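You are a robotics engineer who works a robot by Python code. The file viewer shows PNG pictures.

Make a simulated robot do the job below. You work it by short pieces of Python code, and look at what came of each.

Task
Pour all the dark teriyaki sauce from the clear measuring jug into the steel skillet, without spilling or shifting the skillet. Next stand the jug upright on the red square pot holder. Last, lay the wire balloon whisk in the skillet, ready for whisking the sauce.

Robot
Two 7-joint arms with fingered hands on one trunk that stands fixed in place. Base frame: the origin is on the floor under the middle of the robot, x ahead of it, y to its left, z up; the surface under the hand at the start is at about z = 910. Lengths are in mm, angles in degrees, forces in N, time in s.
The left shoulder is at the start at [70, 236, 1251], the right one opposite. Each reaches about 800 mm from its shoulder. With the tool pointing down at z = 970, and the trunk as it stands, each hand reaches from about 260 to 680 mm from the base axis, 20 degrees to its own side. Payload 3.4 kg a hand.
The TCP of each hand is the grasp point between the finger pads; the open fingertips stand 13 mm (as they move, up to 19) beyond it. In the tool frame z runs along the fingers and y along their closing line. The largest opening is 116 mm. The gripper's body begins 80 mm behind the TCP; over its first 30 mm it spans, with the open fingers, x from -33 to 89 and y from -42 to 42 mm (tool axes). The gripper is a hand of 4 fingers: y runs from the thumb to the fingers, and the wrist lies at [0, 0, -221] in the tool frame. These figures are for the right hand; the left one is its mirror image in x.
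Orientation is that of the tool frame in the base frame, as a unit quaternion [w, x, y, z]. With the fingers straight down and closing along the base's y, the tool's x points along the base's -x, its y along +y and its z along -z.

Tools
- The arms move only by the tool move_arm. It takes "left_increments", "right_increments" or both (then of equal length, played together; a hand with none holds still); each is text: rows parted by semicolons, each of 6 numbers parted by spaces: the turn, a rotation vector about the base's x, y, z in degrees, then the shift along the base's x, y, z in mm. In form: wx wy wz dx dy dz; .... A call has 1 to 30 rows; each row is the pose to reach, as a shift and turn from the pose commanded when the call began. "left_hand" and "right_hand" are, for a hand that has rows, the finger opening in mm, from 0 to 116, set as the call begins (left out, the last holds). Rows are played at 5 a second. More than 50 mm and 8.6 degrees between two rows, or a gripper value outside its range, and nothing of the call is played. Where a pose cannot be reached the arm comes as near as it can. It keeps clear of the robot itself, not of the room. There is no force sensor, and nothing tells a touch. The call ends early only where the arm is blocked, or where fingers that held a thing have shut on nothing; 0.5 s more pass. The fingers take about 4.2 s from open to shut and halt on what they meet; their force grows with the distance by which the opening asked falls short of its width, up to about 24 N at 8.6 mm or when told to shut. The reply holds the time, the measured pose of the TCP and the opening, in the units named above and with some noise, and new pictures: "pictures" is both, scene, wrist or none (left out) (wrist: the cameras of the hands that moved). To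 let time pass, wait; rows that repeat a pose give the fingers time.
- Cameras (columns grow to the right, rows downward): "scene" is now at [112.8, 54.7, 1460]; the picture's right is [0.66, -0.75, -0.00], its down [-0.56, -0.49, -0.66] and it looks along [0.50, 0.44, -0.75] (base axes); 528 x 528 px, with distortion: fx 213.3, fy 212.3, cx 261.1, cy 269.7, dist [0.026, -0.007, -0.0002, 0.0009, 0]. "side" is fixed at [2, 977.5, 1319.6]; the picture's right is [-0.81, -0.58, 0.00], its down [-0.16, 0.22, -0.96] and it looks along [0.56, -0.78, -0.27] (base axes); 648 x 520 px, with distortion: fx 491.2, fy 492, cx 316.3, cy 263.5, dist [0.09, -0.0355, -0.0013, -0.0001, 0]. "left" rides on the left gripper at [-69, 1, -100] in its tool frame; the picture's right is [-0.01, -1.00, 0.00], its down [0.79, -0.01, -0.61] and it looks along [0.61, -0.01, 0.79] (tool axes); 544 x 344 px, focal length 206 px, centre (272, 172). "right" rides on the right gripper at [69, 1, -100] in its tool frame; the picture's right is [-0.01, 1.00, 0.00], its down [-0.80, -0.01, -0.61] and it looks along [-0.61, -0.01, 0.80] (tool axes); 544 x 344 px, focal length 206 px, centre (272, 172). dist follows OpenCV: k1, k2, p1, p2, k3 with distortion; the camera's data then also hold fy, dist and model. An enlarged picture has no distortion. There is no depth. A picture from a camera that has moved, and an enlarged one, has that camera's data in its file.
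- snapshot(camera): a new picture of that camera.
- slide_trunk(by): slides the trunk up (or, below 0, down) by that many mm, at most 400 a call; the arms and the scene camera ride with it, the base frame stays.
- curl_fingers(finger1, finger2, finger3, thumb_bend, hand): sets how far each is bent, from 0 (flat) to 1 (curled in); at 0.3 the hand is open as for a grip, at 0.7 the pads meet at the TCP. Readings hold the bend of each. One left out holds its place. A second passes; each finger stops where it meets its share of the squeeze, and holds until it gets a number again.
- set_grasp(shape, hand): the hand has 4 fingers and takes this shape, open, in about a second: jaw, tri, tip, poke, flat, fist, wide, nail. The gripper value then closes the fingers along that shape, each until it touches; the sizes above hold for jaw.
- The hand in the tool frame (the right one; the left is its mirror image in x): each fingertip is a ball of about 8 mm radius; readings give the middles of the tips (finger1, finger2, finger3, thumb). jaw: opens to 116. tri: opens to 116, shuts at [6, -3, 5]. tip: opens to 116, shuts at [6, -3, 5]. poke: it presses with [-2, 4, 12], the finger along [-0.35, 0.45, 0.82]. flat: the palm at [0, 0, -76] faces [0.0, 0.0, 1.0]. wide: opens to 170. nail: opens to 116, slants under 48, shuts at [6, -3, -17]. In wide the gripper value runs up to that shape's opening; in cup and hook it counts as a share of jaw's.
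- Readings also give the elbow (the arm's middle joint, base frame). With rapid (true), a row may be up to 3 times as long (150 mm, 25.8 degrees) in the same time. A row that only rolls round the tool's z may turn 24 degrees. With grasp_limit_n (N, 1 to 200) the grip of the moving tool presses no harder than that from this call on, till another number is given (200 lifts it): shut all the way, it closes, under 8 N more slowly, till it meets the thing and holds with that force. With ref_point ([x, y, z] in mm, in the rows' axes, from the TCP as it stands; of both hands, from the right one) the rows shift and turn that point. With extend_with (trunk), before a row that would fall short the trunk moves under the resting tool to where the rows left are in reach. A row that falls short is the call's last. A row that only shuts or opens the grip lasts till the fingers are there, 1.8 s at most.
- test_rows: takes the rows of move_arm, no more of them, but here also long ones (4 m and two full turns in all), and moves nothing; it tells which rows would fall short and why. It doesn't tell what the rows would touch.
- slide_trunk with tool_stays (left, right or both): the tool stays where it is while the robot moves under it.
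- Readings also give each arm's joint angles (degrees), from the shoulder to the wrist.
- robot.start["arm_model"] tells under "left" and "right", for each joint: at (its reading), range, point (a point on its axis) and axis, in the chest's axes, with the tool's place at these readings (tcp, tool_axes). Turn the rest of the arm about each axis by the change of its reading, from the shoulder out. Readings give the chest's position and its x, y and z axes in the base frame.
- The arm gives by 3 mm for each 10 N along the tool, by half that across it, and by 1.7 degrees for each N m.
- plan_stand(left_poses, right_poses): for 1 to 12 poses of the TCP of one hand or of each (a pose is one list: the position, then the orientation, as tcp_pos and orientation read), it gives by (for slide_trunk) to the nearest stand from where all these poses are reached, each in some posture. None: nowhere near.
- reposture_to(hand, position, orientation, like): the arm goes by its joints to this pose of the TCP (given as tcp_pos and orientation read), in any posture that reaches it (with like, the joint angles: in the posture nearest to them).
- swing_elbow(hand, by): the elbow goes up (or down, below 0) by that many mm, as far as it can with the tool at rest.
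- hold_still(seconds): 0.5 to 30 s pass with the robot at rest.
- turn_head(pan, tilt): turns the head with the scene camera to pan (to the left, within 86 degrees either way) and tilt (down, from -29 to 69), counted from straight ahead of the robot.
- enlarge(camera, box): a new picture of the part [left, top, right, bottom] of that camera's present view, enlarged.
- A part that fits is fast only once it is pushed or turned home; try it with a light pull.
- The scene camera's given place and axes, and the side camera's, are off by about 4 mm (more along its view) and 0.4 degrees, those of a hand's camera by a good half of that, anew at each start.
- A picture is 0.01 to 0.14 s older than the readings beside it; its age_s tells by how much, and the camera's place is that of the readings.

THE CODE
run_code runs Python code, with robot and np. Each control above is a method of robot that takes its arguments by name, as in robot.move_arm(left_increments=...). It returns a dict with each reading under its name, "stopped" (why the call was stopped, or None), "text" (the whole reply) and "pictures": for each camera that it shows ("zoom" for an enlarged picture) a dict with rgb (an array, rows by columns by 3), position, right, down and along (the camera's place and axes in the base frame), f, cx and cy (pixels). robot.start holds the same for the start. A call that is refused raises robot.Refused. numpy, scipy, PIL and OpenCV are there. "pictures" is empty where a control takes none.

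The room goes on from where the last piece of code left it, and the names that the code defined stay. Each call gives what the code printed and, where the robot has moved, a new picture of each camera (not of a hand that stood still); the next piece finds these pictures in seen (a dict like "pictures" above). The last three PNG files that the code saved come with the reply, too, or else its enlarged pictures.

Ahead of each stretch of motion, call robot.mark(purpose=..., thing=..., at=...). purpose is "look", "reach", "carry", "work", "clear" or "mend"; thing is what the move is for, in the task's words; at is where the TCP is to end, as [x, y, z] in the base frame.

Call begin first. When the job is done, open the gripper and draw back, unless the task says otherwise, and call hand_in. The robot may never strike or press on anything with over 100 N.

Request:
begin()

```text
The code runs in /workdir/runs/start0.
t: 0.0
left_tcp_pos: [323.0, 337.4, 1236.8]
left_orientation: [0.0, 0.0, 1.0, -0.001]
left_width: 115.8
left_shape: jaw
left_bend: [0.3, 0.3, 0.3, 0.3]
left_fingertips: [[-18.8, 66.2, 4.9], [19.4, 66.5, 5.7], [19.3, -66.2, 5.9], [-19.4, -65.8, 5.3]]
left_joint angles: [18.8, 123.9, 7.8, 119.8, -47.7, 96.1, -61.2]
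left_elbow: [45.4, 461.8, 1407.0]
right_tcp_pos: [507.2, 47.1, 1280.0]
right_orientation: [-0.001, 0.0, 1.0, 0.0]
right_width: 116.0
right_shape: jaw
right_bend: [0.3, 0.3, 0.3, 0.3]
right_fingertips: [[18.4, 65.8, 5.5], [-19.2, 66.0, 4.8], [-19.1, -66.5, 5.4], [19.2, -66.3, 4.7]]
right_joint angles: [121.5, -15.7, -95.8, 25.8, -63.1, 110.7, 134.9]
right_elbow: [289.3, -131.9, 1381.4]
trunk travel left (down, up): [-758.0, 182.0]
chest position: [2.7, 2.4, 1251.4]
chest axes: [[1.0, 0.0, -0.0022], [0.0, 1.0, -0.0017], [0.0022, 0.0017, 1.0]]
head pan, tilt: [41.3, 48.4]
at 0 s; pictures: scene, right, left, side
```

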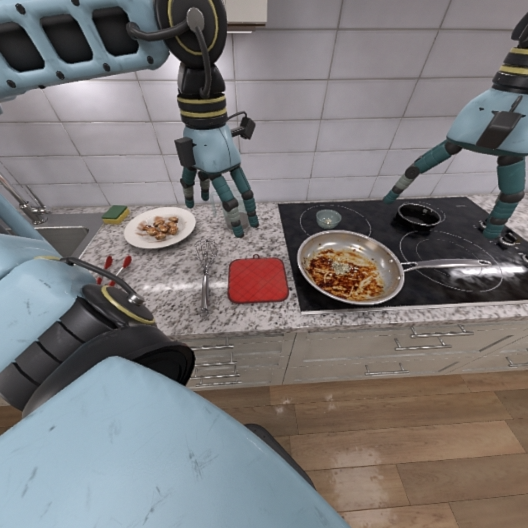

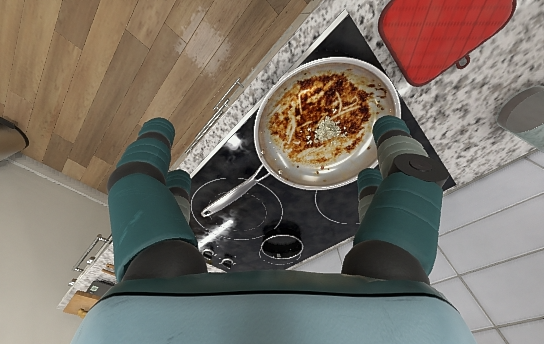

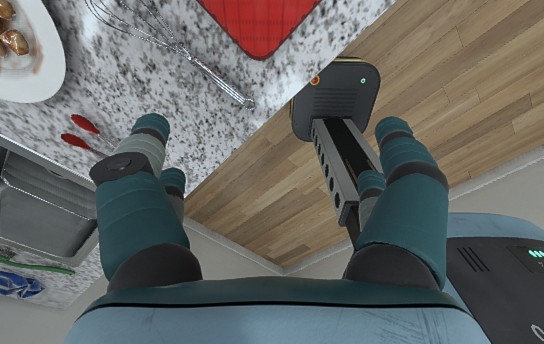

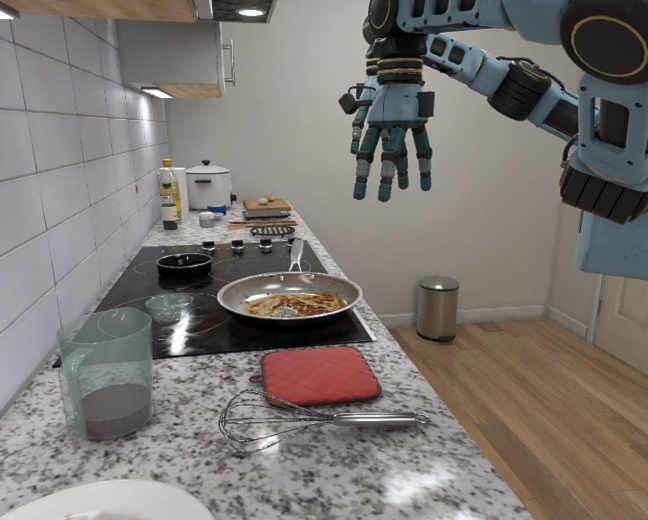

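```python
import json
s=robot.start
print(s.keys())
for k,v in s['pictures'].items():
    print(k,{a:b for a,b in v.items() if a!='rgb'}, v['rgb'].shape)
print(json.dumps(s['arm_model'],indent=0,default=str)[:5000])
z1=robot.enlarge(camera='side',box=[30,285,200,455])
print({a:b for a,b in z1['pictures']['zoom'].items() if a!='rgb'}, z1['pictures']['zoom']['rgb'].shape)
z2=robot.enlarge(camera='side',box=[200,330,440,470])
z3=robot.enlarge(camera='scene',box=[170,170,330,330])
```

```text
dict_keys(['stopped', 'text', 't', 'left_tcp_pos', 'left_orientation', 'left_width', 'left_shape', 'left_bend', 'left_fingertips', 'left_joint angles', 'left_elbow', 'right_tcp_pos', 'right_orientation', 'right_width', 'right_shape', 'right_bend', 'right_fingertips', 'right_joint angles', 'right_elbow', 'trunk travel left (down, up)', 'chest position', 'chest axes', 'head pan, tilt', 'pictures', 'arm_model'])
scene {'position': array([ 112.8,   54.7, 1460. ]), 'right': array([ 6.598e-01, -7.514e-01, -2.000e-04]), 'down': array([-0.5635, -0.4946, -0.6617]), 'along': array([ 0.4972,  0.4367, -0.7497]), 'f': 213.3, 'cx': 261.1, 'cy': 269.7, 'fy': 212.3, 'dist': array([ 0.026 , -0.007 , -0.0002,  0.0009,  0.    ]), 'model': 'radial', 'age_s': 0.088} (528, 528, 3)
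right {'position': array([ 438.1,   46.6, 1379.1]), 'right': array([ 0.0098,  1.    , -0.0016]), 'down': array([ 0.7966, -0.0069,  0.6045]), 'along': array([ 0.6045, -0.0072, -0.7966]), 'f': 205.6, 'cx': 272.0, 'cy': 172.0, 'age_s': 0.1} (344, 544, 3)
left {'position': array([ 391.6,  338.8, 1337.7]), 'right': array([ 9.e-03, -1.e+00, -3.e-04]), 'down': array([-0.7941, -0.0073,  0.6077]), 'along': array([-0.6077, -0.0052, -0.7942]), 'f': 205.6, 'cx': 272.0, 'cy': 172.0, 'age_s': 0.08} (344, 544, 3)
side {'position': array([   2. ,  977.5, 1319.6]), 'right': array([-0.8122, -0.5833,  0.    ]), 'down': array([-0.1559,  0.2171, -0.9636]), 'along': array([ 0.5621, -0.7827, -0.2673]), 'f': 491.2, 'cx': 316.3, 'cy': 263.5, 'fy': 492.0, 'dist': array([ 0.09  , -0.0355, -0.0013, -0.0001,  0.    ]), 'model': 'radial', 'age_s': 0.077} (520, 648, 3)
{
"left": {
"at": [
18.8,
123.91,
7.84,
119.78,
-47.67,
96.14,
-61.22
],
"range": [
[
-66.0,
170.0
],
[
-23.0,
147.0
],
[
-147.0,
147.0
],
[
2.0,
144.0
],
[
-164.0,
164.0
],
[
-115.0,
115.0
],
[
-172.0,
172.0
]
],
"point": [
[
67.3,
167.1,
0.5
],
[
67.3,
234.0,
0.6
],
[
52.4,
302.0,
44.0
],
[
43.6,
458.5,
157.6
],
[
136.5,
431.6,
187.5
],
[
316.4,
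332.9,
209.9
],
[
316.6,
333.0,
154.9
]
],
"axis": [
[
0.0,
-1.0,
-0.0017
],
[
0.9459,
-0.0005,
0.3244
],
[
0.181,
-0.8291,
-0.5291
],
[
0.3958,
0.5539,
-0.7325
],
[
-0.8713,
0.4785,
-0.109
],
[
0.481,
0.8767,
0.0035
],
[
-0.0035,
-0.002,
1.0
]
],
"slides": [
false,
false,
false,
false,
false,
false,
false
],
"tcp": [
317.1,
333.3,
-11.5
],
"tool_axes": [
[
-1.0,
-0.0004,
-0.0035
],
[
-0.0004,
1.0,
0.002
],
[
0.0035,
0.002,
-1.0
]
]
},
"right": {
"at": [
121.46,
-15.67,
-95.82,
25.83,
-63.08,
110.66,
134.92
],
"range": [
[
-66.0,
170.0
],
[
-23.0,
147.0
],
[
-147.0,
147.0
],
[
2.0,
144.0
],
[
-164.0,
164.0
],
[
-115.0,
115.0
],
[
-172.0,
172.0
]
],
"point": [
[
67.3,
-171.3,
0.0
],
[
67.3,
-238.2,
-0.2
],
[
134.6,
-216.1,
41.3
],
[
286.6,
-137.1,
131.4
],
[
365.6,
-94.3,
178.1
],
[
502.2,
41.9,
251.6
],
[
502.3,
42.0,
196.6
]
],
"axis": [
[
0.0,
-1.0,
-0.0017
],
[
0.5238,
0.0014,
-0.8519
],
[
0.8202,
0.2693,
0.5047
],
[
-0.5444,
0.0962,
0.8333
],
[
0.6616,
0.6599,
0.356
],
[
-0.7062,
0.708,
0.0002
],
[
0.0023,
0.0025,
-1.0
]
],
"slides": [
false,
false,
false,
false,
false,
false,
false
],
"tcp": [
502.7,
42.4,
30.2
],
"tool_axes": [
[
-1.0,
-0.0001,
-0.0023
],
[
-0.0001,
1.0,
0.0025
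],
[
0.0023,
0.0025,
-1.0
]
]
}
}
{'position': array([   2. ,  977.5, 1319.6]), 'right': array([-0.8122, -0.5833,  0.    ]), 'down': array([-0.1559,  0.2171, -0.9636]), 'along': array([ 0.5621, -0.7827, -0.2673]), 'f': 1526.6, 'cx': 935.7, 'cy': -65.8, 'age_s': 0.077} (520, 648, 3)
at 0 s; pictures: 002_zoom.png, 003_zoom.png, 004_zoom.png
```

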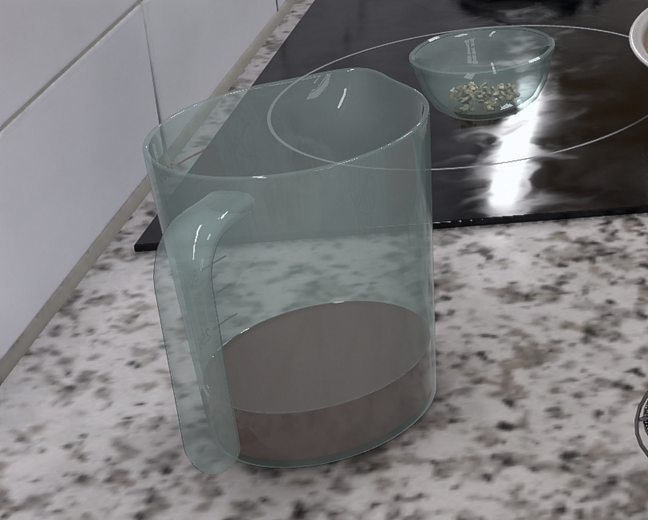

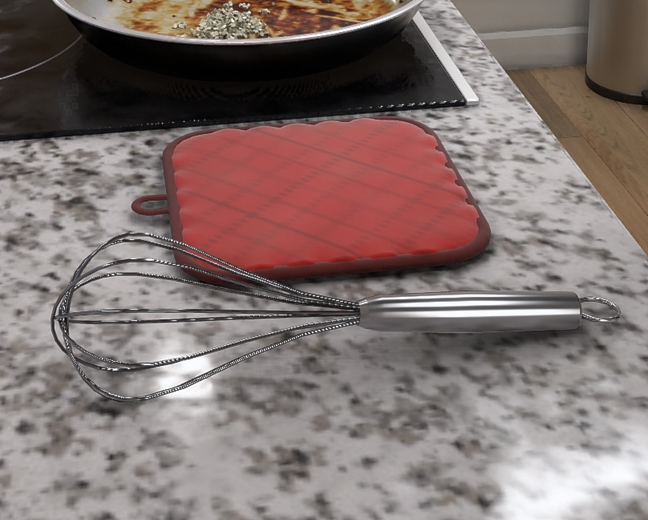

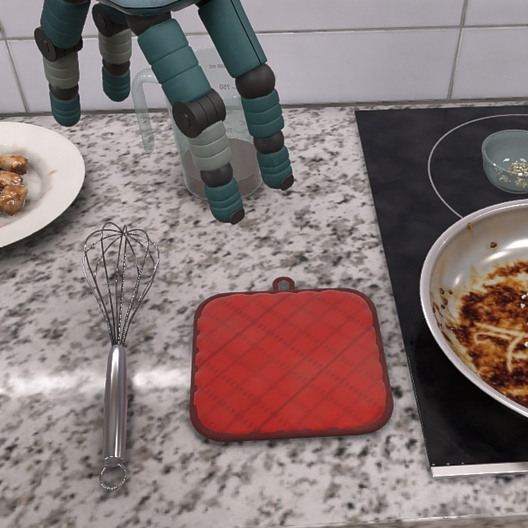

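```python
import cv2
from PIL import Image
from scipy.spatial.transform import Rotation as Rot
np.set_printoptions(precision=2,suppress=True)
def ray(p,u,v):
    f=p['f']; fy=p.get('fy',f)
    if 'dist' in p:
        K=np.array([[f,0,p['cx']],[0,fy,p['cy']],[0,0,1]])
        x,y=cv2.undistortPoints(np.array([[[u,v]]],float),K,np.array(p['dist']))[0,0]
    else:
        x=(u-p['cx'])/f; y=(v-p['cy'])/fy
    d=x*np.array(p['right'])+y*np.array(p['down'])+np.array(p['along'])
    return np.array(p['position'],float), d/np.linalg.norm(d)
def onz(p,u,v,z):
    o,d=ray(p,u,v); return o+d*(z-o[2])/d[2]
def proj(p,P):
    P=np.atleast_2d(P)-np.array(p['position'])
    X=P@np.array(p['right']);Y=P@np.array(p['down']);Z=P@np.array(p['along'])
    x=X/Z;y=Y/Z
    if 'dist' in p:
        k1,k2,p1,p2,k3=p['dist']; r2=x*x+y*y
        c=1+k1*r2+k2*r2**2+k3*r2**3
        x,y=x*c+2*p1*x*y+p2*(r2+2*x*x), y*c+p1*(r2+2*y*y)+2*p2*x*y
    return np.c_[x*p['f']+p['cx'],y*p.get('fy',p['f'])+p['cy']]
def tri(*obs):
    A=np.zeros((3,3));b=np.zeros(3);rs=[]
    for p,u,v in obs:
        o,d=ray(p,u,v);M=np.eye(3)-np.outer(d,d);A+=M;b+=M@o;rs.append((o,M))
    X=np.linalg.solve(A,b)
    return X,[round(float(np.linalg.norm(M@(X-o))),1) for o,M in rs]
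def zoom(cam,box): return robot.enlarge(camera=cam,box=box)['pictures']['zoom']
Z1=z1['pictures']['zoom'];Z2=z2['pictures']['zoom'];Z3=z3['pictures']['zoom']
Z4=zoom('scene',[190,165,270,245])
Z5=zoom('right',[424,60,544,170])
Z6=zoom('side',[200,225,380,350])
```

```text
at 0 s; pictures: 005_zoom.png, 006_zoom.png, 007_zoom.png
```

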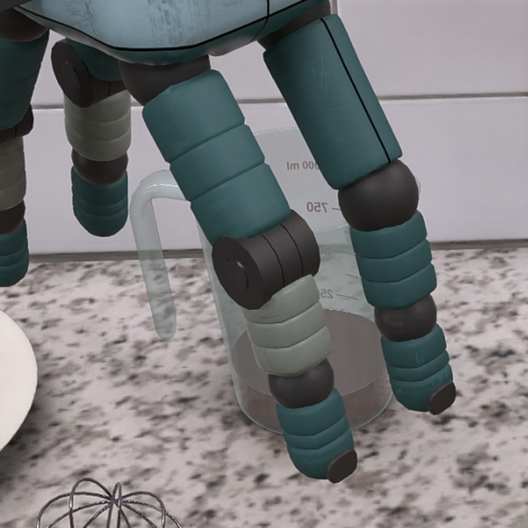

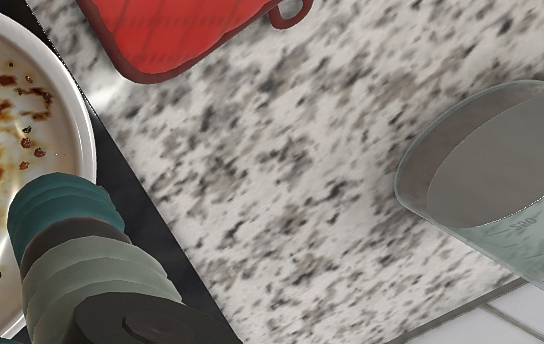

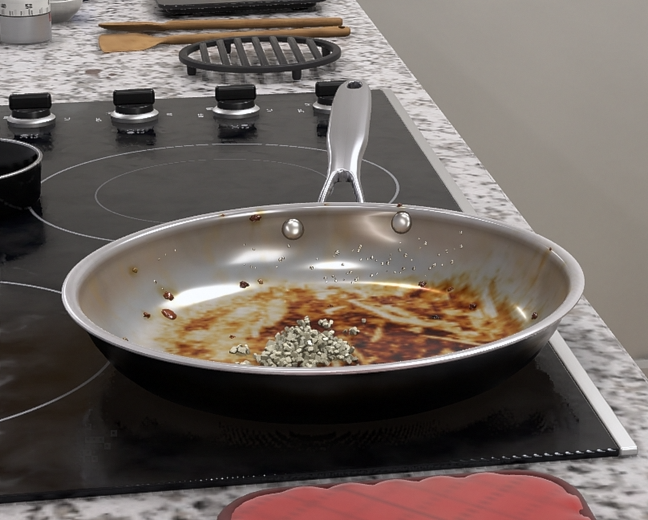

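```python
Z7=zoom('scene',[285,195,425,335])
Z8=zoom('right',[190,40,430,230])
Z9=zoom('left',[70,0,290,130])
```

```text
at 0 s; pictures: 008_zoom.png, 009_zoom.png, 010_zoom.png
```

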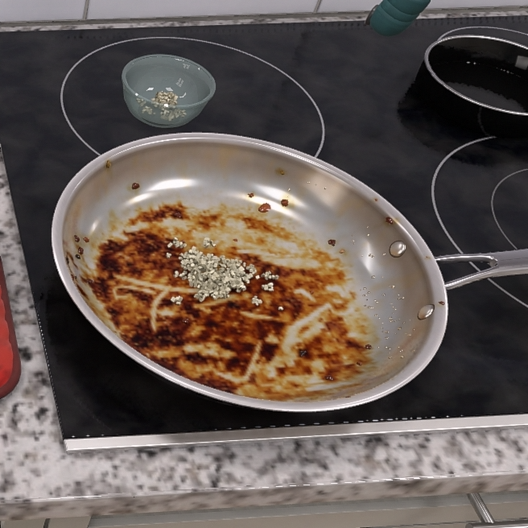

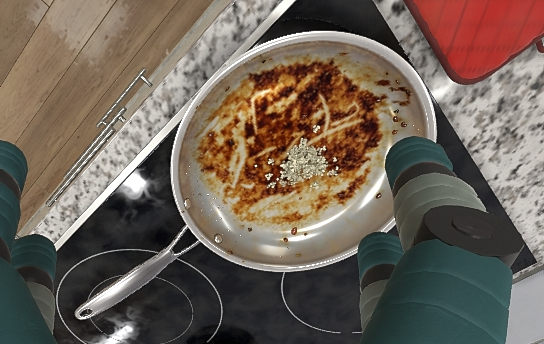

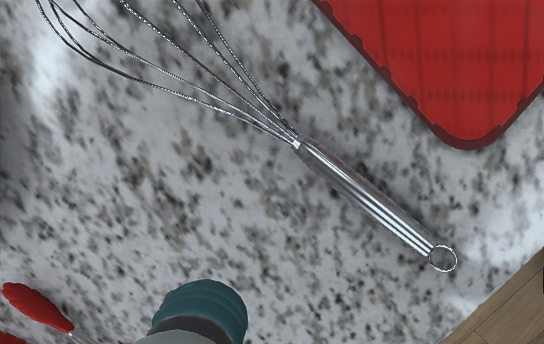

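```python
from scipy.optimize import least_squares
print('whisk neck',tri((Z2,361,314),(Z3,118,346),(Z9,299,146)))
print('whisk butt',tri((Z2,581,311),(Z3,114,460),(Z9,432,250)))
print('whisk ring c',tri((Z2,600,309),(Z3,113,476),(Z9,443,258)))
print('whisk tip',tri((Z2,58,318),(Z3,123,229)))
print('loop',tri((Z2,152,205),(Z3,284,285),(Z5,291,10)))
print('rivet1',tri((Z6,293,228),(Z7,397,249),(Z8,218,238)))
print('rivet2',tri((Z6,401,222),(Z7,425,312),(Z8,188,203)))
print('hob corner',tri((Z6,637,453),(Z7,66,449)))
print('hob back corner',tri((Z1,135,246),(Z3,355,111)))
print('pan handle hole',tri((Z6,354,85),(Z8,87,312)))
print('jug handle bottom',tri((Z1,212,470),(Z4,166,340)))
def fitcircle(obs,x0):
    def res(x):
        r=[]
        for p,pts in obs:
            t=np.linspace(0,2*np.pi,2000)
            C=np.c_[x[0]+x[3]*np.cos(t),x[1]+x[3]*np.sin(t),np.full_like(t,x[2])]
            q=proj(p,C)
            for u in pts:
                i=np.argmin(np.linalg.norm(q[:-1]-u,axis=1)); tg=q[i+1]-q[i]; tg/=np.linalg.norm(tg)
                r.append(tg[0]*(u[1]-q[i][1])-tg[1]*(u[0]-q[i][0]))
        return r
    o=least_squares(res,x0,diff_step=1e-4)
    return o.x,np.round(o.fun,1)
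print('pan rim',fitcircle([(Z6,[(62,292),(585,280),(340,203),(320,375),(150,231),(500,223),(150,353),(500,345)]),(Z7,[(52,235),(200,132),(449,305),(300,412),(100,333),(380,196),(400,388)]),(Z8,[(171,170),(320,31),(437,125),(285,271),(210,80),(210,248)])],[550,100,960,140]))
for u in [(190,410),(210,441),(290,438),(375,433),(394,405),(387,355),(378,310),(350,287),(280,290),(220,293),(194,315),(192,365)]:
    print(u,onz(Z3,*u,915))
P=robot.start['pictures']
print('counter edge',onz(P['side'],533,519,910),onz(P['side'],385,328,910))
print('wall',onz(P['side'],0,418,910),onz(P['side'],140,246,910),onz(Z3,100,110,910),onz(Z3,350,104,910))
```

```text
whisk neck (array([328.62, 480.4 , 933.16]), [1.0, 1.1, 0.6])
whisk butt (array([249.4 , 392.41, 917.86]), [1.3, 1.8, 2.1])
whisk ring c (array([241.41, 383.11, 915.59]), [2.5, 4.0, 3.1])
whisk tip (array([429.81, 592.56, 952.73]), [0.4, 0.4])
loop (array([516.48, 431.81, 911.95]), [1.6, 3.5, 2.1])
rivet1 (array([764.83,  61.96, 947.86]), [3.1, 3.8, 2.4])
rivet2 (array([701.62,  19.83, 953.01]), [3.2, 4.6, 3.2])
hob corner (array([427.94, 174.77, 908.65]), [2.1, 2.1])
hob back corner (array([847.41, 594.56, 907.6 ]), [1.5, 1.5])
pan handle hole (array([ 859.97, -130.81, 1004.04]), [1.8, 1.8])
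jug handle bottom (array([562.03, 705.9 , 935.39]), [3.6, 3.6])
pan rim (array([657.64, 159.96, 962.12, 161.24]), array([ 2.7, -3.4,  0.9, -0.2, -1.6, -0.4, -2.5, -5.8,  0.7, -2.3,  2.6,
        5. ,  3.8, -2.9,  4.7, -4.2, -1.6,  2.6, -1.4, -3.4, -3.1]))
(190, 410) [329.42 382.7  915.  ]
(210, 441) [318.17 344.04 915.  ]
(290, 438) [368.32 291.73 915.  ]
(375, 433) [423.52 236.97 915.  ]
(394, 405) [460.17 242.4  915.  ]
(387, 355) [504.8  283.78 915.  ]
(378, 310) [547.99 327.71 915.  ]
(350, 287) [555.23 371.34 915.  ]
(280, 290) [501.52 425.58 915.  ]
(220, 293) [455.37 471.27 915.  ]
(194, 315) [414.7  468.68 915.  ]
(192, 365) [367.46 420.91 915.  ]
counter edge [ 75.96 475.6  910.  ] [448.19 107.23 910.  ]
wall [747.69 719.1  910.  ] [1502.99  -45.35  910.  ] [602.25 867.55 910.  ] [851.57 607.68 910.  ]
at 0 s; pictures: none, as the robot has not moved
```

```python
Z10=zoom('side',[50,295,160,383])
Z11=zoom('side',[50,362,160,450])
Z12=zoom('right',[484,75,544,150])
```

```text
at 0 s; pictures: 011_zoom.png, 012_zoom.png, 013_zoom.png
```

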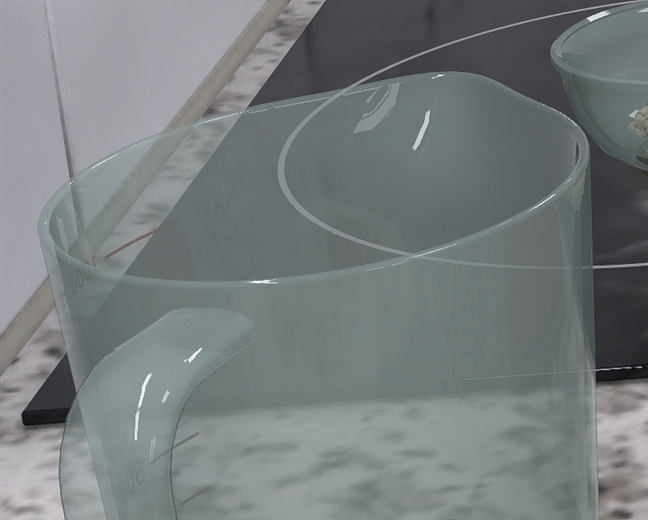

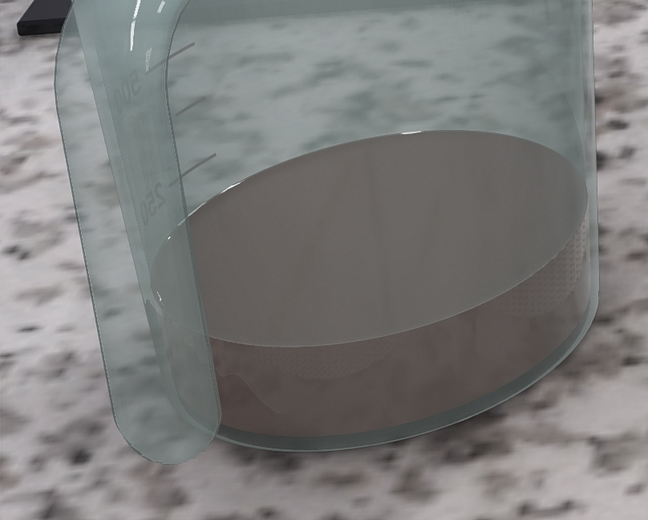

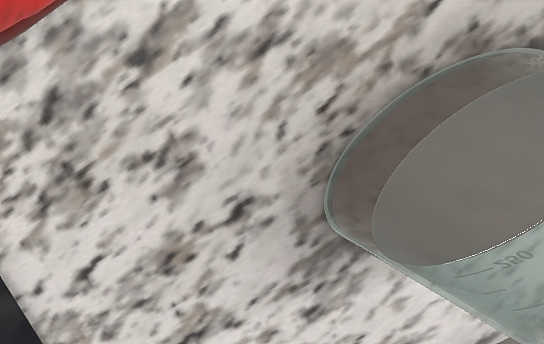

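```python
def circres(c,obs):
    r=[]
    t=np.linspace(0,2*np.pi,1500)
    C=np.c_[c[0]+c[3]*np.cos(t),c[1]+c[3]*np.sin(t),np.full_like(t,c[2])]
    for p,pts in obs:
        q=proj(p,C)
        for u in pts:
            i=np.argmin(np.linalg.norm(q[:-1]-u,axis=1)); tg=q[i+1]-q[i]; tg/=np.linalg.norm(tg)
            r.append(tg[0]*(u[1]-q[i][1])-tg[1]*(u[0]-q[i][0]))
    return r
baseS=(Z11,[(220,440),(310,452),(400,441),(500,405),(560,362),(590,325),(185,415)])
baseC=(Z4,[(242,410),(255,424),(275,432),(360,427),(385,408)])
baseR=(Z12,[(326,205),(342,155),(400,95),(470,57),(520,48)])
for b in (baseS,baseC,baseR):
    o=least_squares(lambda x:circres([x[0],x[1],912,x[2]],[b]),[600,630,50],diff_step=1e-4);print('base',o.x,np.round(o.fun,1))
liqS=(Z11,[(152,275),(170,237),(235,185),(330,146),(410,132),(500,135),(560,157),(587,200),(555,258),(480,303),(380,336),(290,346),(220,338)])
liqR=(Z12,[(372,222),(392,172),(440,123),(500,86),(540,72),(440,265),(500,245),(540,222),(390,255)])
liqC=(Z4,[(233,345),(250,372),(345,312),(375,325),(345,381),(380,366)])
o=least_squares(lambda x:circres(x,[liqS,liqR]),[600,630,940,50],diff_step=1e-4);print('liq',o.x,np.round(o.fun,1))
rimS=(Z10,[(38,228),(50,195),(75,174),(120,150),(60,260),(120,277),(200,284),(265,284),(370,270),(450,249),(530,211),(575,175),(589,148),(575,122)])
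lsq=least_squares(lambda x:circres([x[0],x[1],912,x[2]],[baseS])+circres([x[0],x[1],x[3],x[4]],[liqS])+circres([x[0],x[1],x[5],x[6]],[rimS]),[600,630,50,940,50,1050,58],diff_step=1e-4)
print(lsq.x,np.round(lsq.fun,1))
x=lsq.x
print('spout',onz(Z10,460,73,x[5]),onz(Z10,460,73,x[5]-3))
print('handle root',tri((Z10,212,322),(Z4,180,185)))
for nm,ob in [('side',(Z6,[(62,292),(585,280),(340,203),(320,375),(150,231),(500,223),(150,353),(500,345)])),('scene',(Z7,[(52,235),(200,132),(449,305),(300,412),(100,333),(380,196),(400,388)])),('right',(Z8,[(171,170),(320,31),(437,125),(285,271),(210,80),(210,248)]))]:
    for z in (960,965,970):
        o=least_squares(lambda x:circres([x[0],x[1],z,x[2]],[ob]),[650,160,150],diff_step=1e-4);print(nm,z,o.x,np.round(o.fun,1))
```

```text
base [606.76 629.19  48.55] [ 1.5 -0.2 -0.   0.1 -1.3  0.8 -0.9]
base [605.26 618.29  49.81] [-0.2  0.7 -0.6  0.1 -0. ]
base [611.95 619.16  48.83] [ 0.  -0.  -0.1  0.2 -0.1]
liq [614.44 624.69 935.09  49.55] [ 1.6 -0.5 -0.5  1.1  0.7 -0.2 -0.9  0.2  0.4 -1.9 -0.8 -0.   0.2  0.2
  1.7  1.5  1.1 -0.1  0.7 -0.6 -1.1 -2.9]
[ 606.93  629.58   48.48  940.02   48.91 1055.67   59.1 ] [ 0.5 -0.6  0.   0.6 -0.2  2.5 -2.4 -0.7 -2.1 -1.3  0.8  0.7  0.3  0.4
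  2.3  1.7 -1.1 -0.6 -0.3 -0.6  1.8  1.5  0.  -1.6  3.6 -0.5 -1.2  0.8
  1.4  1.2 -2.9 -4.  -1.2 -0.7]
spout [ 642.08  569.27 1055.67] [ 649.35  564.62 1052.67]
handle root (array([ 571.3 ,  678.16, 1046.1 ]), [1.7, 1.7])
side 960 [664.44 154.52 161.51] [ 1.2  1.   0.4  1.8 -2.9 -0.1 -1.3 -2.7]
side 965 [655.23 165.96 159.26] [ 1.2  1.   0.4  1.8 -2.9 -0.1 -1.3 -2.7]
side 970 [646.01 177.4  157.02] [ 1.2  1.   0.4  1.8 -2.9 -0.1 -1.3 -2.7]
scene 960 [656.17 158.2  162.17] [ 0.   0.2  1.1 -0.4  0.3 -1.2 -0.4]
scene 965 [650.74 157.16 160.55] [ 0.   0.2  1.1 -0.4  0.3 -1.2 -0.4]
scene 970 [645.3  156.13 158.92] [ 0.   0.2  1.1 -0.4  0.3 -1.2 -0.4]
right 960 [658.06 164.53 160.47] [ 0.3 -0.5  0.4 -0.3  0.3 -0.2]
right 965 [655.44 163.12 158.56] [ 0.3 -0.5  0.4 -0.3  0.3 -0.2]
right 970 [652.82 161.71 156.65] [ 0.3 -0.5  0.4 -0.3  0.3 -0.2]
at 0 s; pictures: none, as the robot has not moved
```

```python
Z13=zoom('side',[320,80,470,210])
Z14=zoom('scene',[160,120,280,240])
Z15=zoom('scene',[370,90,528,248])
```

```text
at 0 s; pictures: 014_zoom.png, 015_zoom.png, 016_zoom.png
```

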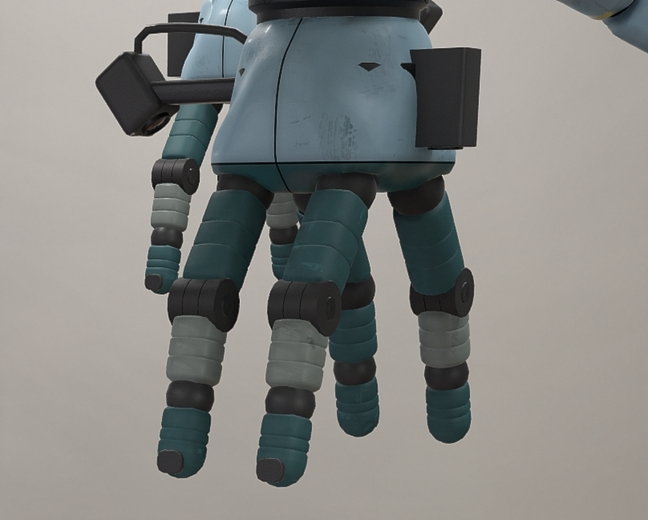

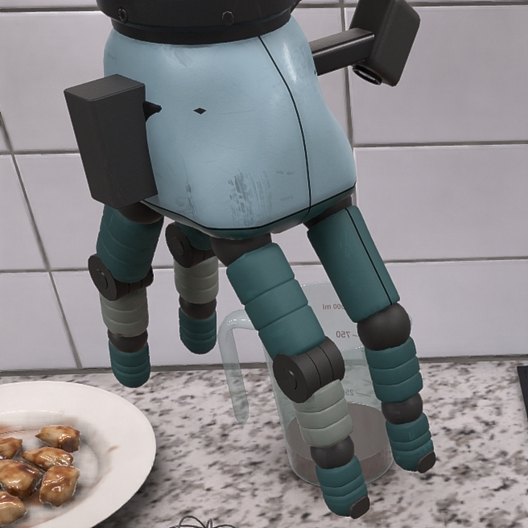

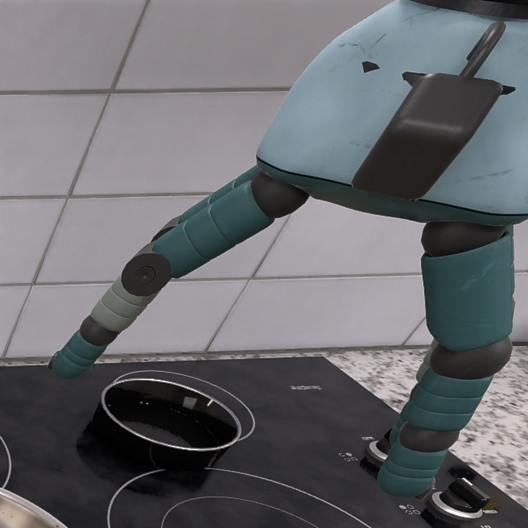

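```python
def q2R(q): return Rot.from_quat([q[1],q[2],q[3],q[0]]).as_matrix()
def R2q(R):
    q=Rot.from_matrix(R).as_quat(); return [q[3],q[0],q[1],q[2]]
T0=np.array(s['left_tcp_pos']);R0=q2R(s['left_orientation'])
def ontoolx(p,u,v,xt,T,R):
    o,d=ray(p,u,v);o=R.T@(o-T);d=R.T@d
    return o+d*(xt-o[0])/d[0]
for nm,a,b in [('base',(418,190),(240,247)),('pip',(442,293),(310,368)),('dip',(447,375),(333,452)),('tip',(449,422),(347,494))]:
    X,e=tri((Z13,*a),(Z14,*b)); print('f3',nm,R0.T@(X-T0),e)
for nm,a,b in [('base',(346,185),(137,200)),('pip',(304,307),(120,275)),('dip',(291,399),(127,338)),('tip',(283,462),(130,368))]:
    X,e=tri((Z13,*a),(Z14,*b)); print('f2',nm,R0.T@(X-T0),e)
for nm,a,b in [('cam',(133,93),(385,40)),('box top corner',(481,48),(144,84)),('box bot',(476,147),(158,194))]:
    X,e=tri((Z13,*a),(Z14,*b)); print(nm,R0.T@(X-T0),e)
AM=s['arm_model']
def fk(q,hand='left',chest=None,CA=None,full=False):
    m=AM[hand]; R=np.eye(3); t=np.zeros(3); pts=[]
    for i in range(7):
        a=np.array(m['axis'][i]);a=a/np.linalg.norm(a);p=np.array(m['point'][i])
        pts.append(R@p+t)
        Ri=Rot.from_rotvec(a*np.radians(q[i]-m['at'][i])).as_matrix()
        t=R@(p-Ri@p)+t; R=R@Ri
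    chest=np.array(s['chest position']) if chest is None else np.array(chest)
    CA=np.array(s['chest axes']).T if CA is None else CA
    T=CA@(R@np.array(m['tcp'])+t)+chest; RR=CA@R@np.array(m['tool_axes']).T
    if full: return T,RR,[CA@p+chest for p in pts]
    return T,RR
print(fk(s['left_joint angles'],full=True))
print('plate',fitcircle([(P['scene'],[(124,234),(140,213),(170,207),(196,221),(180,241),(150,249)]),(P['side'],[(0,507),(50,487),(115,479),(180,490),(213,517)])],[350,830,930,130]))
print('bowl',tri((Z1,482,48),(Z7,168,82)), 'cab', )
```

```text
f3 base [ 19.7  -24.41 -78.44] [1.5, 1.5]
f3 pip [ 18.57 -51.82 -42.81] [1.0, 1.0]
f3 dip [ 19.17 -60.41 -12.32] [1.7, 1.7]
f3 tip [ 18.79 -65.41   5.25] [1.5, 1.5]
f2 base [ 20.2   31.48 -79.58] [2.2, 2.2]
f2 pip [ 20.16  57.44 -42.62] [1.8, 1.8]
f2 dip [ 20.71  63.85 -13.6 ] [2.6, 2.6]
f2 tip [20.76 69.52  4.71] [1.1, 1.1]
cam [ -81.      2.37 -112.55] [0.7, 0.7]
box top corner [  40.5   -19.12 -127.4 ] [2.2, 2.2]
box bot [ 41.95 -15.46 -95.96] [2.5, 2.5]
(array([ 319.86,  335.73, 1238.39]), array([[-1., -0.,  0.],
       [-0.,  1.,  0.],
       [-0.,  0., -1.]]), [array([  70.  ,  169.5 , 1251.47]), array([  70.  ,  236.4 , 1251.45]), array([  55.2 ,  304.48, 1294.76]), array([  46.67,  461.21, 1408.07]), array([ 139.66,  434.37, 1437.75]), array([ 319.63,  335.72, 1459.79]), array([ 319.71,  335.72, 1404.79])])
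plate (array([385.79, 829.09, 931.82, 143.83]), array([-0.7, -0.7, -2.6, -2.3,  0.2,  1.2,  1.5,  1.8, -2. , -1. ,  1.1]))
bowl (array([853.29, 337.72, 951.17]), [3.6, 3.6]) cab
at 0 s; pictures: none, as the robot has not moved
```

```python
from scipy.spatial.transform import Slerp
def az(a): a=np.radians(a); return np.array([np.cos(a),np.sin(a),0.])
Zv=np.array([0,0,1.])
def Rtool(a,p):
    z=az(a)*np.cos(np.radians(p))-Zv*np.sin(np.radians(p)); y=az(a+90); return np.c_[np.cross(y,z),y,z]
def rv(axis,deg): return Rot.from_rotvec(np.array(axis)*np.radians(deg)).as_matrix()
cmdT=T0.copy();cmdR=R0.copy()
def rows(poses,T=None,R=None):
    T=cmdT if T is None else T;R=cmdR if R is None else R
    return '; '.join(' '.join('%.2f'%v for v in np.r_[np.degrees(Rot.from_matrix(r@R.T).as_rotvec()),t-T]) for t,r in poses)
JC=np.array([608,622,910.]);SP=-60
def Rjug(sp,th): return rv(az(sp+90),th)@rv(Zv,sp)   # x=spout,z=axis
GA,GP=40,22
Rg=Rtool(GA,GP);Tg=JC+Zv*66-az(GA)*6
Rjt=Rjug(SP,0).T@Rg;Tjt=Rjug(SP,0).T@(Tg-JC)
LIP=np.array([70,0,145.])
def lip_pose(L,sp,th):
    Rj=Rjug(sp,th);return np.array(L)+Rj@(Tjt-LIP),Rj@Rjt
def base_pose(B,sp,th=0):
    Rj=Rjug(sp,th);return np.array(B)+Rj@Tjt,Rj@Rjt
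key=[(Tg-110*Rg[:,2]+Zv*15,Rg),(Tg,Rg),base_pose(JC+[0,-30,90],SP),lip_pose([650,220,1140],-75,0),lip_pose([650,180,1030],-75,60),lip_pose([650,175,1005],-75,115),lip_pose([650,180,1050],-75,60),base_pose([520,330,1000],-80),base_pose([437,354,920],-85)]
r=robot.test_rows(left_increments=rows(key));print(r['text'])
lo=np.array(AM['left']['range'])[:,0];hi=np.array(AM['left']['range'])[:,1]
def ik(T,R,q0):
    def res(q):
        t,r=fk(q);return np.r_[(t-T),300*Rot.from_matrix(r@R.T).as_rotvec(),0.03*(q-q0)]
    o=least_squares(res,np.clip(q0,lo+1.1,hi-1.1),bounds=(lo+1,hi-1));return o.x,np.linalg.norm(o.fun[:6])
def interp(a,b,n):
    sl=Slerp([0,1],Rot.from_matrix([a[1],b[1]]));return [(a[0]+(b[0]-a[0])*u,sl(u).as_matrix()) for u in np.linspace(0,1,n+1)[1:]]
q=np.array(s['left_joint angles']);cur=(T0,R0)
for k in key:
    for p in interp(cur,k,6): q,e=ik(*p,q)
    cur=k;f=fk(q,full=True);print(k[0],q,round(e,1),'elbow',f[2][3],'wrist',f[2][5])
print('garlic',tri((Z6,305,345),(Z7,215,274),(Z8,303,163)))
```

```text
left hand would fall short: row 1, 2, 3, 5, 6, 7, 8, 9 (row 1: joint 5 at its end (1 is at the shoulder); short by 34.0 mm and 8.0 degrees; another posture of the arm reaches the last pose; with extend_with the robot looks for a place from which the rows are in reach)
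left fingertips at the last pose, as now bent (base frame): [[424.0, 418.0, 1003.0], [410.0, 414.0, 968.0], [444.0, 287.0, 968.0], [458.0, 291.0, 1003.0]]
[ 525.27  552.59 1032.21] [ -43.74  146.    -13.4   109.97 -163.     52.33   69.12] 17.3 elbow [ 244.3   394.83 1393.33] wrist [ 381.46  408.64 1121.42]
[603.4  618.14 976.  ] [ -65.    141.14   -2.59   78.29 -163.     37.26   65.58] 20.7 elbow [ 274.35  409.   1315.18] wrist [ 453.3   475.53 1077.51]
[ 603.4   588.14 1066.  ] [ -46.92  136.92   -3.59   90.48 -161.07   39.82   53.08] 0.0 elbow [ 234.53  424.5  1366.16] wrist [ 446.15  456.24 1149.02]
[ 626.44  285.08 1061.  ] [ -62.16  146.     34.83  107.7  -153.39   69.38   38.08] 0.0 elbow [ 289.57  375.72 1340.85] wrist [ 440.41  198.38 1144.03]
[ 617.66  277.86 1050.22] [ -65.    146.     34.25  112.14 -161.22   89.97  -12.89] 67.9 elbow [ 293.67  375.92 1329.66] wrist [ 413.12  190.61 1119.12]
[ 633.3   214.48 1100.88] [ -65.    146.     46.09  113.84 -163.     97.42  -75.66] 132.1 elbow [ 294.35  372.16 1334.2 ] wrist [ 412.38  145.49 1167.99]
[ 617.66  277.86 1070.22] [ -65.    146.     36.35  111.71 -160.67   91.44  -14.9 ] 57.0 elbow [ 293.85  375.2  1330.42] wrist [ 417.14  183.55 1127.92]
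[ 514.36  327.95 1066.  ] [ -38.68  146.      7.94  135.33 -163.     69.49   55.62] 9.8 elbow [ 235.22  386.02 1412.47] wrist [ 326.03  249.81 1155.3 ]
[431.2  352.45 986.  ] [ -50.04  146.      8.79  141.87 -163.     81.75   59.12] 74.7 elbow [ 263.84  385.67 1376.96] wrist [ 270.58  235.42 1111.78]
garlic (array([661.32, 175.45, 918.98]), [3.6, 4.3, 2.5])
at 0 s; pictures: scene, side
```

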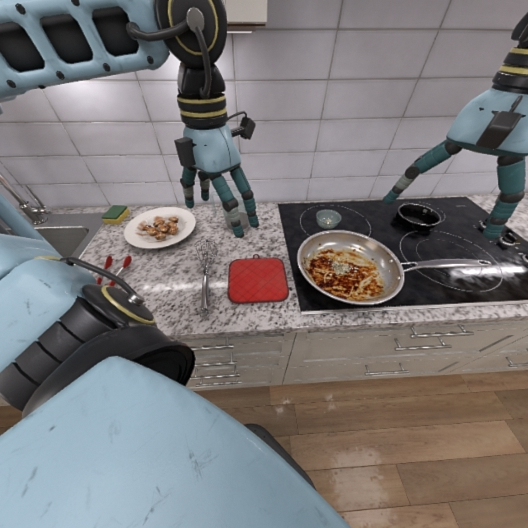

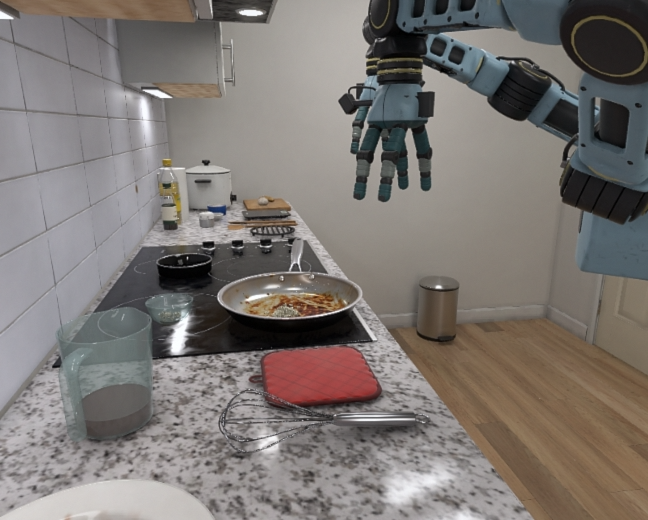

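```python
rng=np.random.default_rng(0)
sols=[]
for i in range(60):
    q0=rng.uniform(lo,hi);q,e=ik(*key[0],q0);q,e=ik(*key[0],q)
    if e<1: sols.append(q)
sols.sort(key=lambda q:fk(q,full=True)[2][3][2])
for q in sols: print(q,fk(q,full=True)[2][3])
```

```text
[  3.89  12.74  26.76 110.71  -9.09 -54.25 108.8 ] [113.42 309.34 989.91]
[  2.92  14.64  25.72 110.71  -8.92 -54.55 111.15] [109.11 317.61 991.67]
[ -4.22  31.2   17.79 110.71  -7.   -56.83 130.65] [  80.35  385.6  1020.71]
[ 34.98 -22.    59.02 110.72  -8.4  -47.22  54.35] [ 232.74  156.8  1044.59]
[ 34.98 -22.    59.02 110.72  -8.4  -47.22  54.35] [ 232.75  156.79 1044.6 ]
[ 34.98 -22.    59.02 110.72  -8.4  -47.22  54.35] [ 232.75  156.79 1044.6 ]
[-10.57  50.86   9.79 110.71  -3.92 -58.61 152.4 ] [  66.78  451.59 1080.3 ]
[-13.72  64.68   4.09 110.7   -1.48 -59.21 167.23] [  70.48  484.5  1132.89]
[-14.23  68.23   2.44 110.7   -0.84 -59.28 171.  ] [  73.11  490.83 1147.21]
[-14.23  68.23   2.44 110.7   -0.84 -59.28 171.  ] [  73.11  490.83 1147.21]
[  48.06   88.41  -72.34  110.71    2.97  -58.92 -166.57] [ 101.79  509.01 1234.55]
[  90.93   88.33 -115.91  110.72    3.18  -58.86 -165.3 ] [ 104.03  509.   1239.42]
[ 101.03   88.14 -126.23  110.72    3.24  -58.84 -164.91] [ 104.72  508.98 1240.9 ]
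[ 95.89 -22.   120.98 110.73   2.58 -44.1  -19.25] [ 332.93  156.78 1263.7 ]
[ 95.89 -22.   120.98 110.73   2.58 -44.1  -19.25] [ 332.93  156.78 1263.7 ]
[ 96.71 -21.54 121.81 110.73   2.77 -44.14 -20.41] [ 333.33  158.7  1267.16]
[ -34.72  109.69   -1.37  110.7     6.19  -57.45 -145.18] [ 145.67  494.11 1310.38]
at 0 s; pictures: none, as the robot has not moved
```

```python
WA=48
def Rdown(a,p=90): return Rtool(a,p)
key2=key+[(base_pose([437,354,920],-85)[0]-70*base_pose([437,354,920],-85)[1][:,2],base_pose([437,354,920],-85)[1]),(np.array([289,436,1000.]),Rtool(48,83)),(np.array([289,436,928.]),Rtool(48,83)),(np.array([330,420,1120.]),Rtool(40,83)),(np.array([510,250,1100.]),Rtool(-15,88)),(np.array([539,195,975.]),Rtool(-15,93))]
q=np.array([0,20,23,111,-8,-55,118.]);q,e=ik(*key2[0],q);cur=key2[0];qpre=q.copy()
for k in key2:
    for p in interp(cur,k,8): q,e=ik(*p,q)
    cur=k;f=fk(q,full=True);print(k[0],q,round(e,1),'elbow',f[2][3],'wrist',f[2][5])
qs=np.array(s['left_joint angles'])
for u in np.linspace(0,1,11):
    f=fk(qs+(qpre-qs)*u,full=True);print(round(u,1),f[0],f[1][:,2],f[1][:,0],f[2][3],f[2][5])
```

```text
[ 525.27  552.59 1032.21] [  0.29  20.2   22.86 110.71  -8.37 -55.39 117.87] 0.0 elbow [ 97.71 341.32 998.8 ] wrist [ 368.03  420.67 1115.23]
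[603.4  618.14 976.  ] [ 17.7   25.21  18.31  75.79  -9.86 -37.11 118.75] 0.0 elbow [ 169.98  361.06 1027.67] wrist [ 446.16  486.23 1059.02]
[ 603.4   588.14 1066.  ] [ 20.15  26.27  17.    90.44  -7.19 -54.05 115.51] 0.0 elbow [ 178.93  365.   1034.18] wrist [ 446.16  456.23 1149.02]
[ 626.44  285.08 1061.  ] [ 17.21   4.41  -9.56 107.66 -29.74 -66.23 123.64] 0.0 elbow [177.83 252.7  999.03] wrist [ 440.42  198.36 1144.02]
[ 617.66  277.86 1050.22] [ 20.03  13.96 -30.41  95.1  -59.58 -72.31 104.53] 0.0 elbow [ 185.36  288.29 1007.3 ] wrist [ 445.63  138.89 1060.89]
[ 633.3   214.48 1100.88] [ 29.11  17.04 -45.97  86.3  -74.75 -72.71  68.94] 0.0 elbow [ 217.59  296.82 1027.45] wrist [ 453.64  104.02 1033.52]
[ 617.66  277.86 1070.22] [ 20.66  13.28 -29.07  97.57 -58.56 -72.74 100.71] 0.0 elbow [ 188.5   285.66 1008.26] wrist [ 445.64  138.89 1080.89]
[ 514.36  327.95 1066.  ] [ -6.4   12.03   1.21 135.62 -14.74 -66.49 115.23] 0.0 elbow [ 68.68 294.03 982.59] wrist [ 321.49  257.77 1149.02]
[431.2  352.45 986.  ] [-37.41  13.38  11.89 140.03  -8.16 -39.66 117.85] 0.0 elbow [ -68.51  305.48 1024.18] wrist [ 232.95  299.35 1069.02]
[ 368.51  335.65 1012.22] [-44.   -16.06  18.11 143.    21.77 -26.88  69.02] 43.7 elbow [ -94.69  169.32 1041.71] wrist [ 183.81  293.05 1049.  ]
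[ 289.  436. 1000.] [ -30.96   45.81   43.59  135.83   58.01 -114.    146.81] 0.0 elbow [  -2.96  446.31 1089.51] wrist [ 270.98  416.02 1219.75]
[289. 436. 928.] [ -36.5    41.59   35.32  131.88   48.16 -101.59  143.85] 0.0 elbow [ -26.32  430.36 1082.01] wrist [ 270.99  416.02 1147.76]
[ 330.  420. 1120.] [ -30.99   74.74   55.83  128.25   87.2  -114.    155.45] 0.0 elbow [  58.5   506.49 1201.14] wrist [ 309.38  402.72 1339.76]
[ 510.  250. 1100.] [-56.98 133.04  57.84  93.24 110.8  -80.7  113.7 ] 0.0 elbow [ 249.68  419.69 1350.1 ] wrist [ 502.62  252.   1321.27]
[539. 195. 975.] [-65.   146.    45.8   88.54 115.05 -62.5  115.13] 30.8 elbow [ 294.34  372.25 1334.08] wrist [ 520.85  212.62 1207.04]
0.0 [ 319.86  335.73 1238.39] [ 0.  0. -1.] [-1. -0. -0.] [  46.67  461.21 1408.07] [ 319.63  335.72 1459.79]
0.1 [ 370.01  276.13 1239.23] [ 0.18 -0.36 -0.92] [-0.95 -0.29 -0.08] [  63.97  485.28 1368.23] [ 329.97  355.85 1441.86]
0.2 [ 413.    229.18 1270.52] [ 0.33 -0.66 -0.67] [-0.84 -0.54  0.12] [  79.58  501.47 1323.98] [ 340.09  375.47 1419.86]
0.3 [ 450.81  210.77 1321.08] [ 0.46 -0.83 -0.33] [-0.67 -0.56  0.49] [  92.79  509.26 1276.8 ] [ 349.64  393.86 1393.61]
0.4 [ 485.37  229.26 1373.35] [ 0.57 -0.82  0.05] [-0.47 -0.28  0.84] [ 103.06  508.4  1228.28] [ 358.24  410.23 1363.09]
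0.5 [ 517.08  283.23 1407.81] [ 0.68 -0.63  0.36] [-0.28  0.22  0.93] [ 110.03  498.91 1180.07] [ 365.47  423.74 1328.48]
0.6 [ 544.12  361.76 1407.92] [ 0.78 -0.32  0.53] [-0.15  0.73  0.67] [ 113.57  481.1  1133.84] [ 370.92  433.54 1290.16]
0.7 [ 562.68  446.91 1364.62] [0.85 0.04 0.52] [-0.12  0.99  0.12] [ 113.75  455.52 1091.2 ] [ 374.19  438.81 1248.74]
0.8 [ 568.02  518.14 1278.85] [0.87 0.36 0.33] [-0.17  0.86 -0.49] [ 110.84  422.98 1053.64] [ 374.94  438.81 1205.06]
0.9 [ 556.15  557.19 1161.75] [0.83 0.56 0.01] [-0.25  0.38 -0.89] [ 105.29  384.51 1022.48] [ 372.93  432.92 1160.15]
1.0 [ 525.27  552.59 1032.21] [ 0.71  0.6  -0.37] [-0.29 -0.24 -0.93] [ 97.71 341.32 998.8 ] [ 368.03  420.67 1115.23]
at 0 s; pictures: none, as the robot has not moved
```

```python
FL=np.diag([-1.,-1,1])
def ikj(T,R,q0,j,val):
    def res(q):
        t,r=fk(q);return np.r_[(t-T),300*Rot.from_matrix(r@R.T).as_rotvec(),0.002*(q-q0),q[j]-val]
    o=least_squares(res,np.clip(q0,lo+1.1,hi-1.1),bounds=(lo+1,hi-1));return o.x,np.linalg.norm(o.fun[:6])
RH=np.array([[507.2+a,47.1+b,1280+c] for a in(-19,19) for b,c in((66,-5),(55,43),(30,80),(30,120))]+[[426,47,1392],[507,47,1450],[507,47,1500]])
HP=np.array([[a,b*sg,c] for a in(-19,19) for sg in(1,-1) for b,c in((66,5),(55,-43),(30,-80))]+[[-81,0,-112]])
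def pathinfo(qa,qb):
    F=[fk(qa+(qb-qa)*u) for u in np.linspace(0,1,21)]
    Pp=np.array([f[0] for f in F]);d=Pp[-1]-Pp[0];t=np.clip((Pp-Pp[0])@d/(d@d),0,1)
    dev=np.linalg.norm(Pp-Pp[0]-t[:,None]*d,axis=1).max()
    L=np.linalg.norm(np.diff(Pp,axis=0),axis=1).sum()
    A=sum(np.degrees(Rot.from_matrix(F[i+1][1]@F[i][1].T).magnitude()) for i in range(20))
    cl=min(np.linalg.norm((f[0]+HP@f[1].T)[:,None]-RH[None],axis=2).min() for f in F)
    return dict(dev=round(dev),L=round(L),st=round(np.linalg.norm(d)),A=round(A),zmax=round(Pp[:,2].max()),cl=round(cl))
for T in ([500,530,1060],[450,480,1120],[430,420,1150]):
  for a,p in ((40,25),(25,25),(35,45),(10,35)):
    for j2 in (25,55):
        q,e=ikj(np.array(T,float),Rtool(a,p)@FL,np.array([0,20,23,111,-8,-55,-62.]),1,j2)
        print(T,a,p,q.round(),round(e),pathinfo(qs,q))
Z16=zoom('side',[0,0,300,140]);Z17=zoom('scene',[200,0,320,90])
```

```text
[500, 530, 1060] 40 25 [ -3.  25.  22. 121.  -4. -67. -59.] 0 {'dev': 274, 'L': 889, 'st': 319, 'A': 247, 'zmax': 1413, 'cl': 82}
[500, 530, 1060] 40 25 [-17.  55.  16. 121.   3. -67. -28.] 0 {'dev': 258, 'L': 789, 'st': 319, 'A': 233, 'zmax': 1338, 'cl': 67}
[500, 530, 1060] 25 25 [ -8.  25.  32. 120.  19. -59. -79.] 0 {'dev': 275, 'L': 931, 'st': 319, 'A': 246, 'zmax': 1436, 'cl': 89}
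[500, 530, 1060] 25 25 [-31.  55.  31. 120.  19. -48. -42.] 0 {'dev': 247, 'L': 789, 'st': 319, 'A': 225, 'zmax': 1333, 'cl': 63}
[500, 530, 1060] 35 45 [ 13.  25.  26. 113.   9. -91. -77.] 0 {'dev': 337, 'L': 1072, 'st': 319, 'A': 273, 'zmax': 1507, 'cl': 99}
[500, 530, 1060] 35 45 [ -2.  55.  18. 113.  30. -81. -49.] 0 {'dev': 301, 'L': 929, 'st': 319, 'A': 252, 'zmax': 1427, 'cl': 85}
[500, 530, 1060] 10 35 [   4.   25.   39.  113.   38.  -77. -105.] 0 {'dev': 331, 'L': 1092, 'st': 319, 'A': 265, 'zmax': 1514, 'cl': 108}
[500, 530, 1060] 10 35 [-26.  55.  37. 113.  53. -52. -78.] 0 {'dev': 276, 'L': 902, 'st': 319, 'A': 235, 'zmax': 1406, 'cl': 81}
[450, 480, 1120] 40 25 [ -6.  25.  23. 139.  -4. -84. -60.] 0 {'dev': 268, 'L': 862, 'st': 228, 'A': 250, 'zmax': 1427, 'cl': 61}
[450, 480, 1120] 40 25 [-23.  55.  26. 139.   8. -82. -29.] 0 {'dev': 260, 'L': 786, 'st': 228, 'A': 237, 'zmax': 1363, 'cl': 41}
[450, 480, 1120] 25 25 [-12.  25.  36. 139.  20. -74. -74.] 0 {'dev': 269, 'L': 891, 'st': 228, 'A': 247, 'zmax': 1443, 'cl': 68}
[450, 480, 1120] 25 25 [-46.  55.  49. 139.  24. -60. -37.] 0 {'dev': 251, 'L': 780, 'st': 228, 'A': 228, 'zmax': 1347, 'cl': 39}
[450, 480, 1120] 35 45 [  14.   25.   26.  130.    9. -109.  -75.] 0 {'dev': 326, 'L': 1033, 'st': 228, 'A': 276, 'zmax': 1522, 'cl': 91}
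[450, 480, 1120] 35 45 [ -5.  55.  27. 130.  34. -97. -46.] 0 {'dev': 299, 'L': 911, 'st': 228, 'A': 256, 'zmax': 1452, 'cl': 67}
[450, 480, 1120] 10 35 [  1.  25.  43. 131.  39. -90. -95.] 0 {'dev': 316, 'L': 1032, 'st': 228, 'A': 264, 'zmax': 1519, 'cl': 87}
[450, 480, 1120] 10 35 [-44.  55.  57. 131.  56. -60. -68.] 0 {'dev': 269, 'L': 864, 'st': 228, 'A': 235, 'zmax': 1408, 'cl': 55}
[430, 420, 1150] 40 25 [  6.  25.  10. 143. -13. -99. -59.] 24 {'dev': 277, 'L': 824, 'st': 182, 'A': 253, 'zmax': 1436, 'cl': 57}
[430, 420, 1150] 40 25 [  -0.   55.    7.  143.    6. -101.  -30.] 24 {'dev': 272, 'L': 758, 'st': 182, 'A': 240, 'zmax': 1393, 'cl': 46}
[430, 420, 1150] 25 25 [ -1.  25.  27. 143.  14. -88. -72.] 34 {'dev': 283, 'L': 875, 'st': 192, 'A': 251, 'zmax': 1462, 'cl': 64}
[430, 420, 1150] 25 25 [-24.  55.  35. 143.  25. -77. -42.] 34 {'dev': 268, 'L': 779, 'st': 192, 'A': 233, 'zmax': 1392, 'cl': 44}
[430, 420, 1150] 35 45 [  10.   38.   19.  140.   20. -114.  -55.] 14 {'dev': 304, 'L': 920, 'st': 173, 'A': 265, 'zmax': 1483, 'cl': 66}
[430, 420, 1150] 35 45 [   7.   55.   17.  139.   35. -111.  -39.] 0 {'dev': 300, 'L': 871, 'st': 164, 'A': 258, 'zmax': 1461, 'cl': 63}
[430, 420, 1150] 10 35 [   2.   25.   39.  143.   37. -100.  -86.] 1 {'dev': 309, 'L': 968, 'st': 165, 'A': 261, 'zmax': 1510, 'cl': 74}
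[430, 420, 1150] 10 35 [-39.  55.  57. 143.  54. -71. -58.] 1 {'dev': 280, 'L': 831, 'st': 165, 'A': 236, 'zmax': 1418, 'cl': 52}
at 0 s; pictures: 019_zoom.png, 020_zoom.png
```

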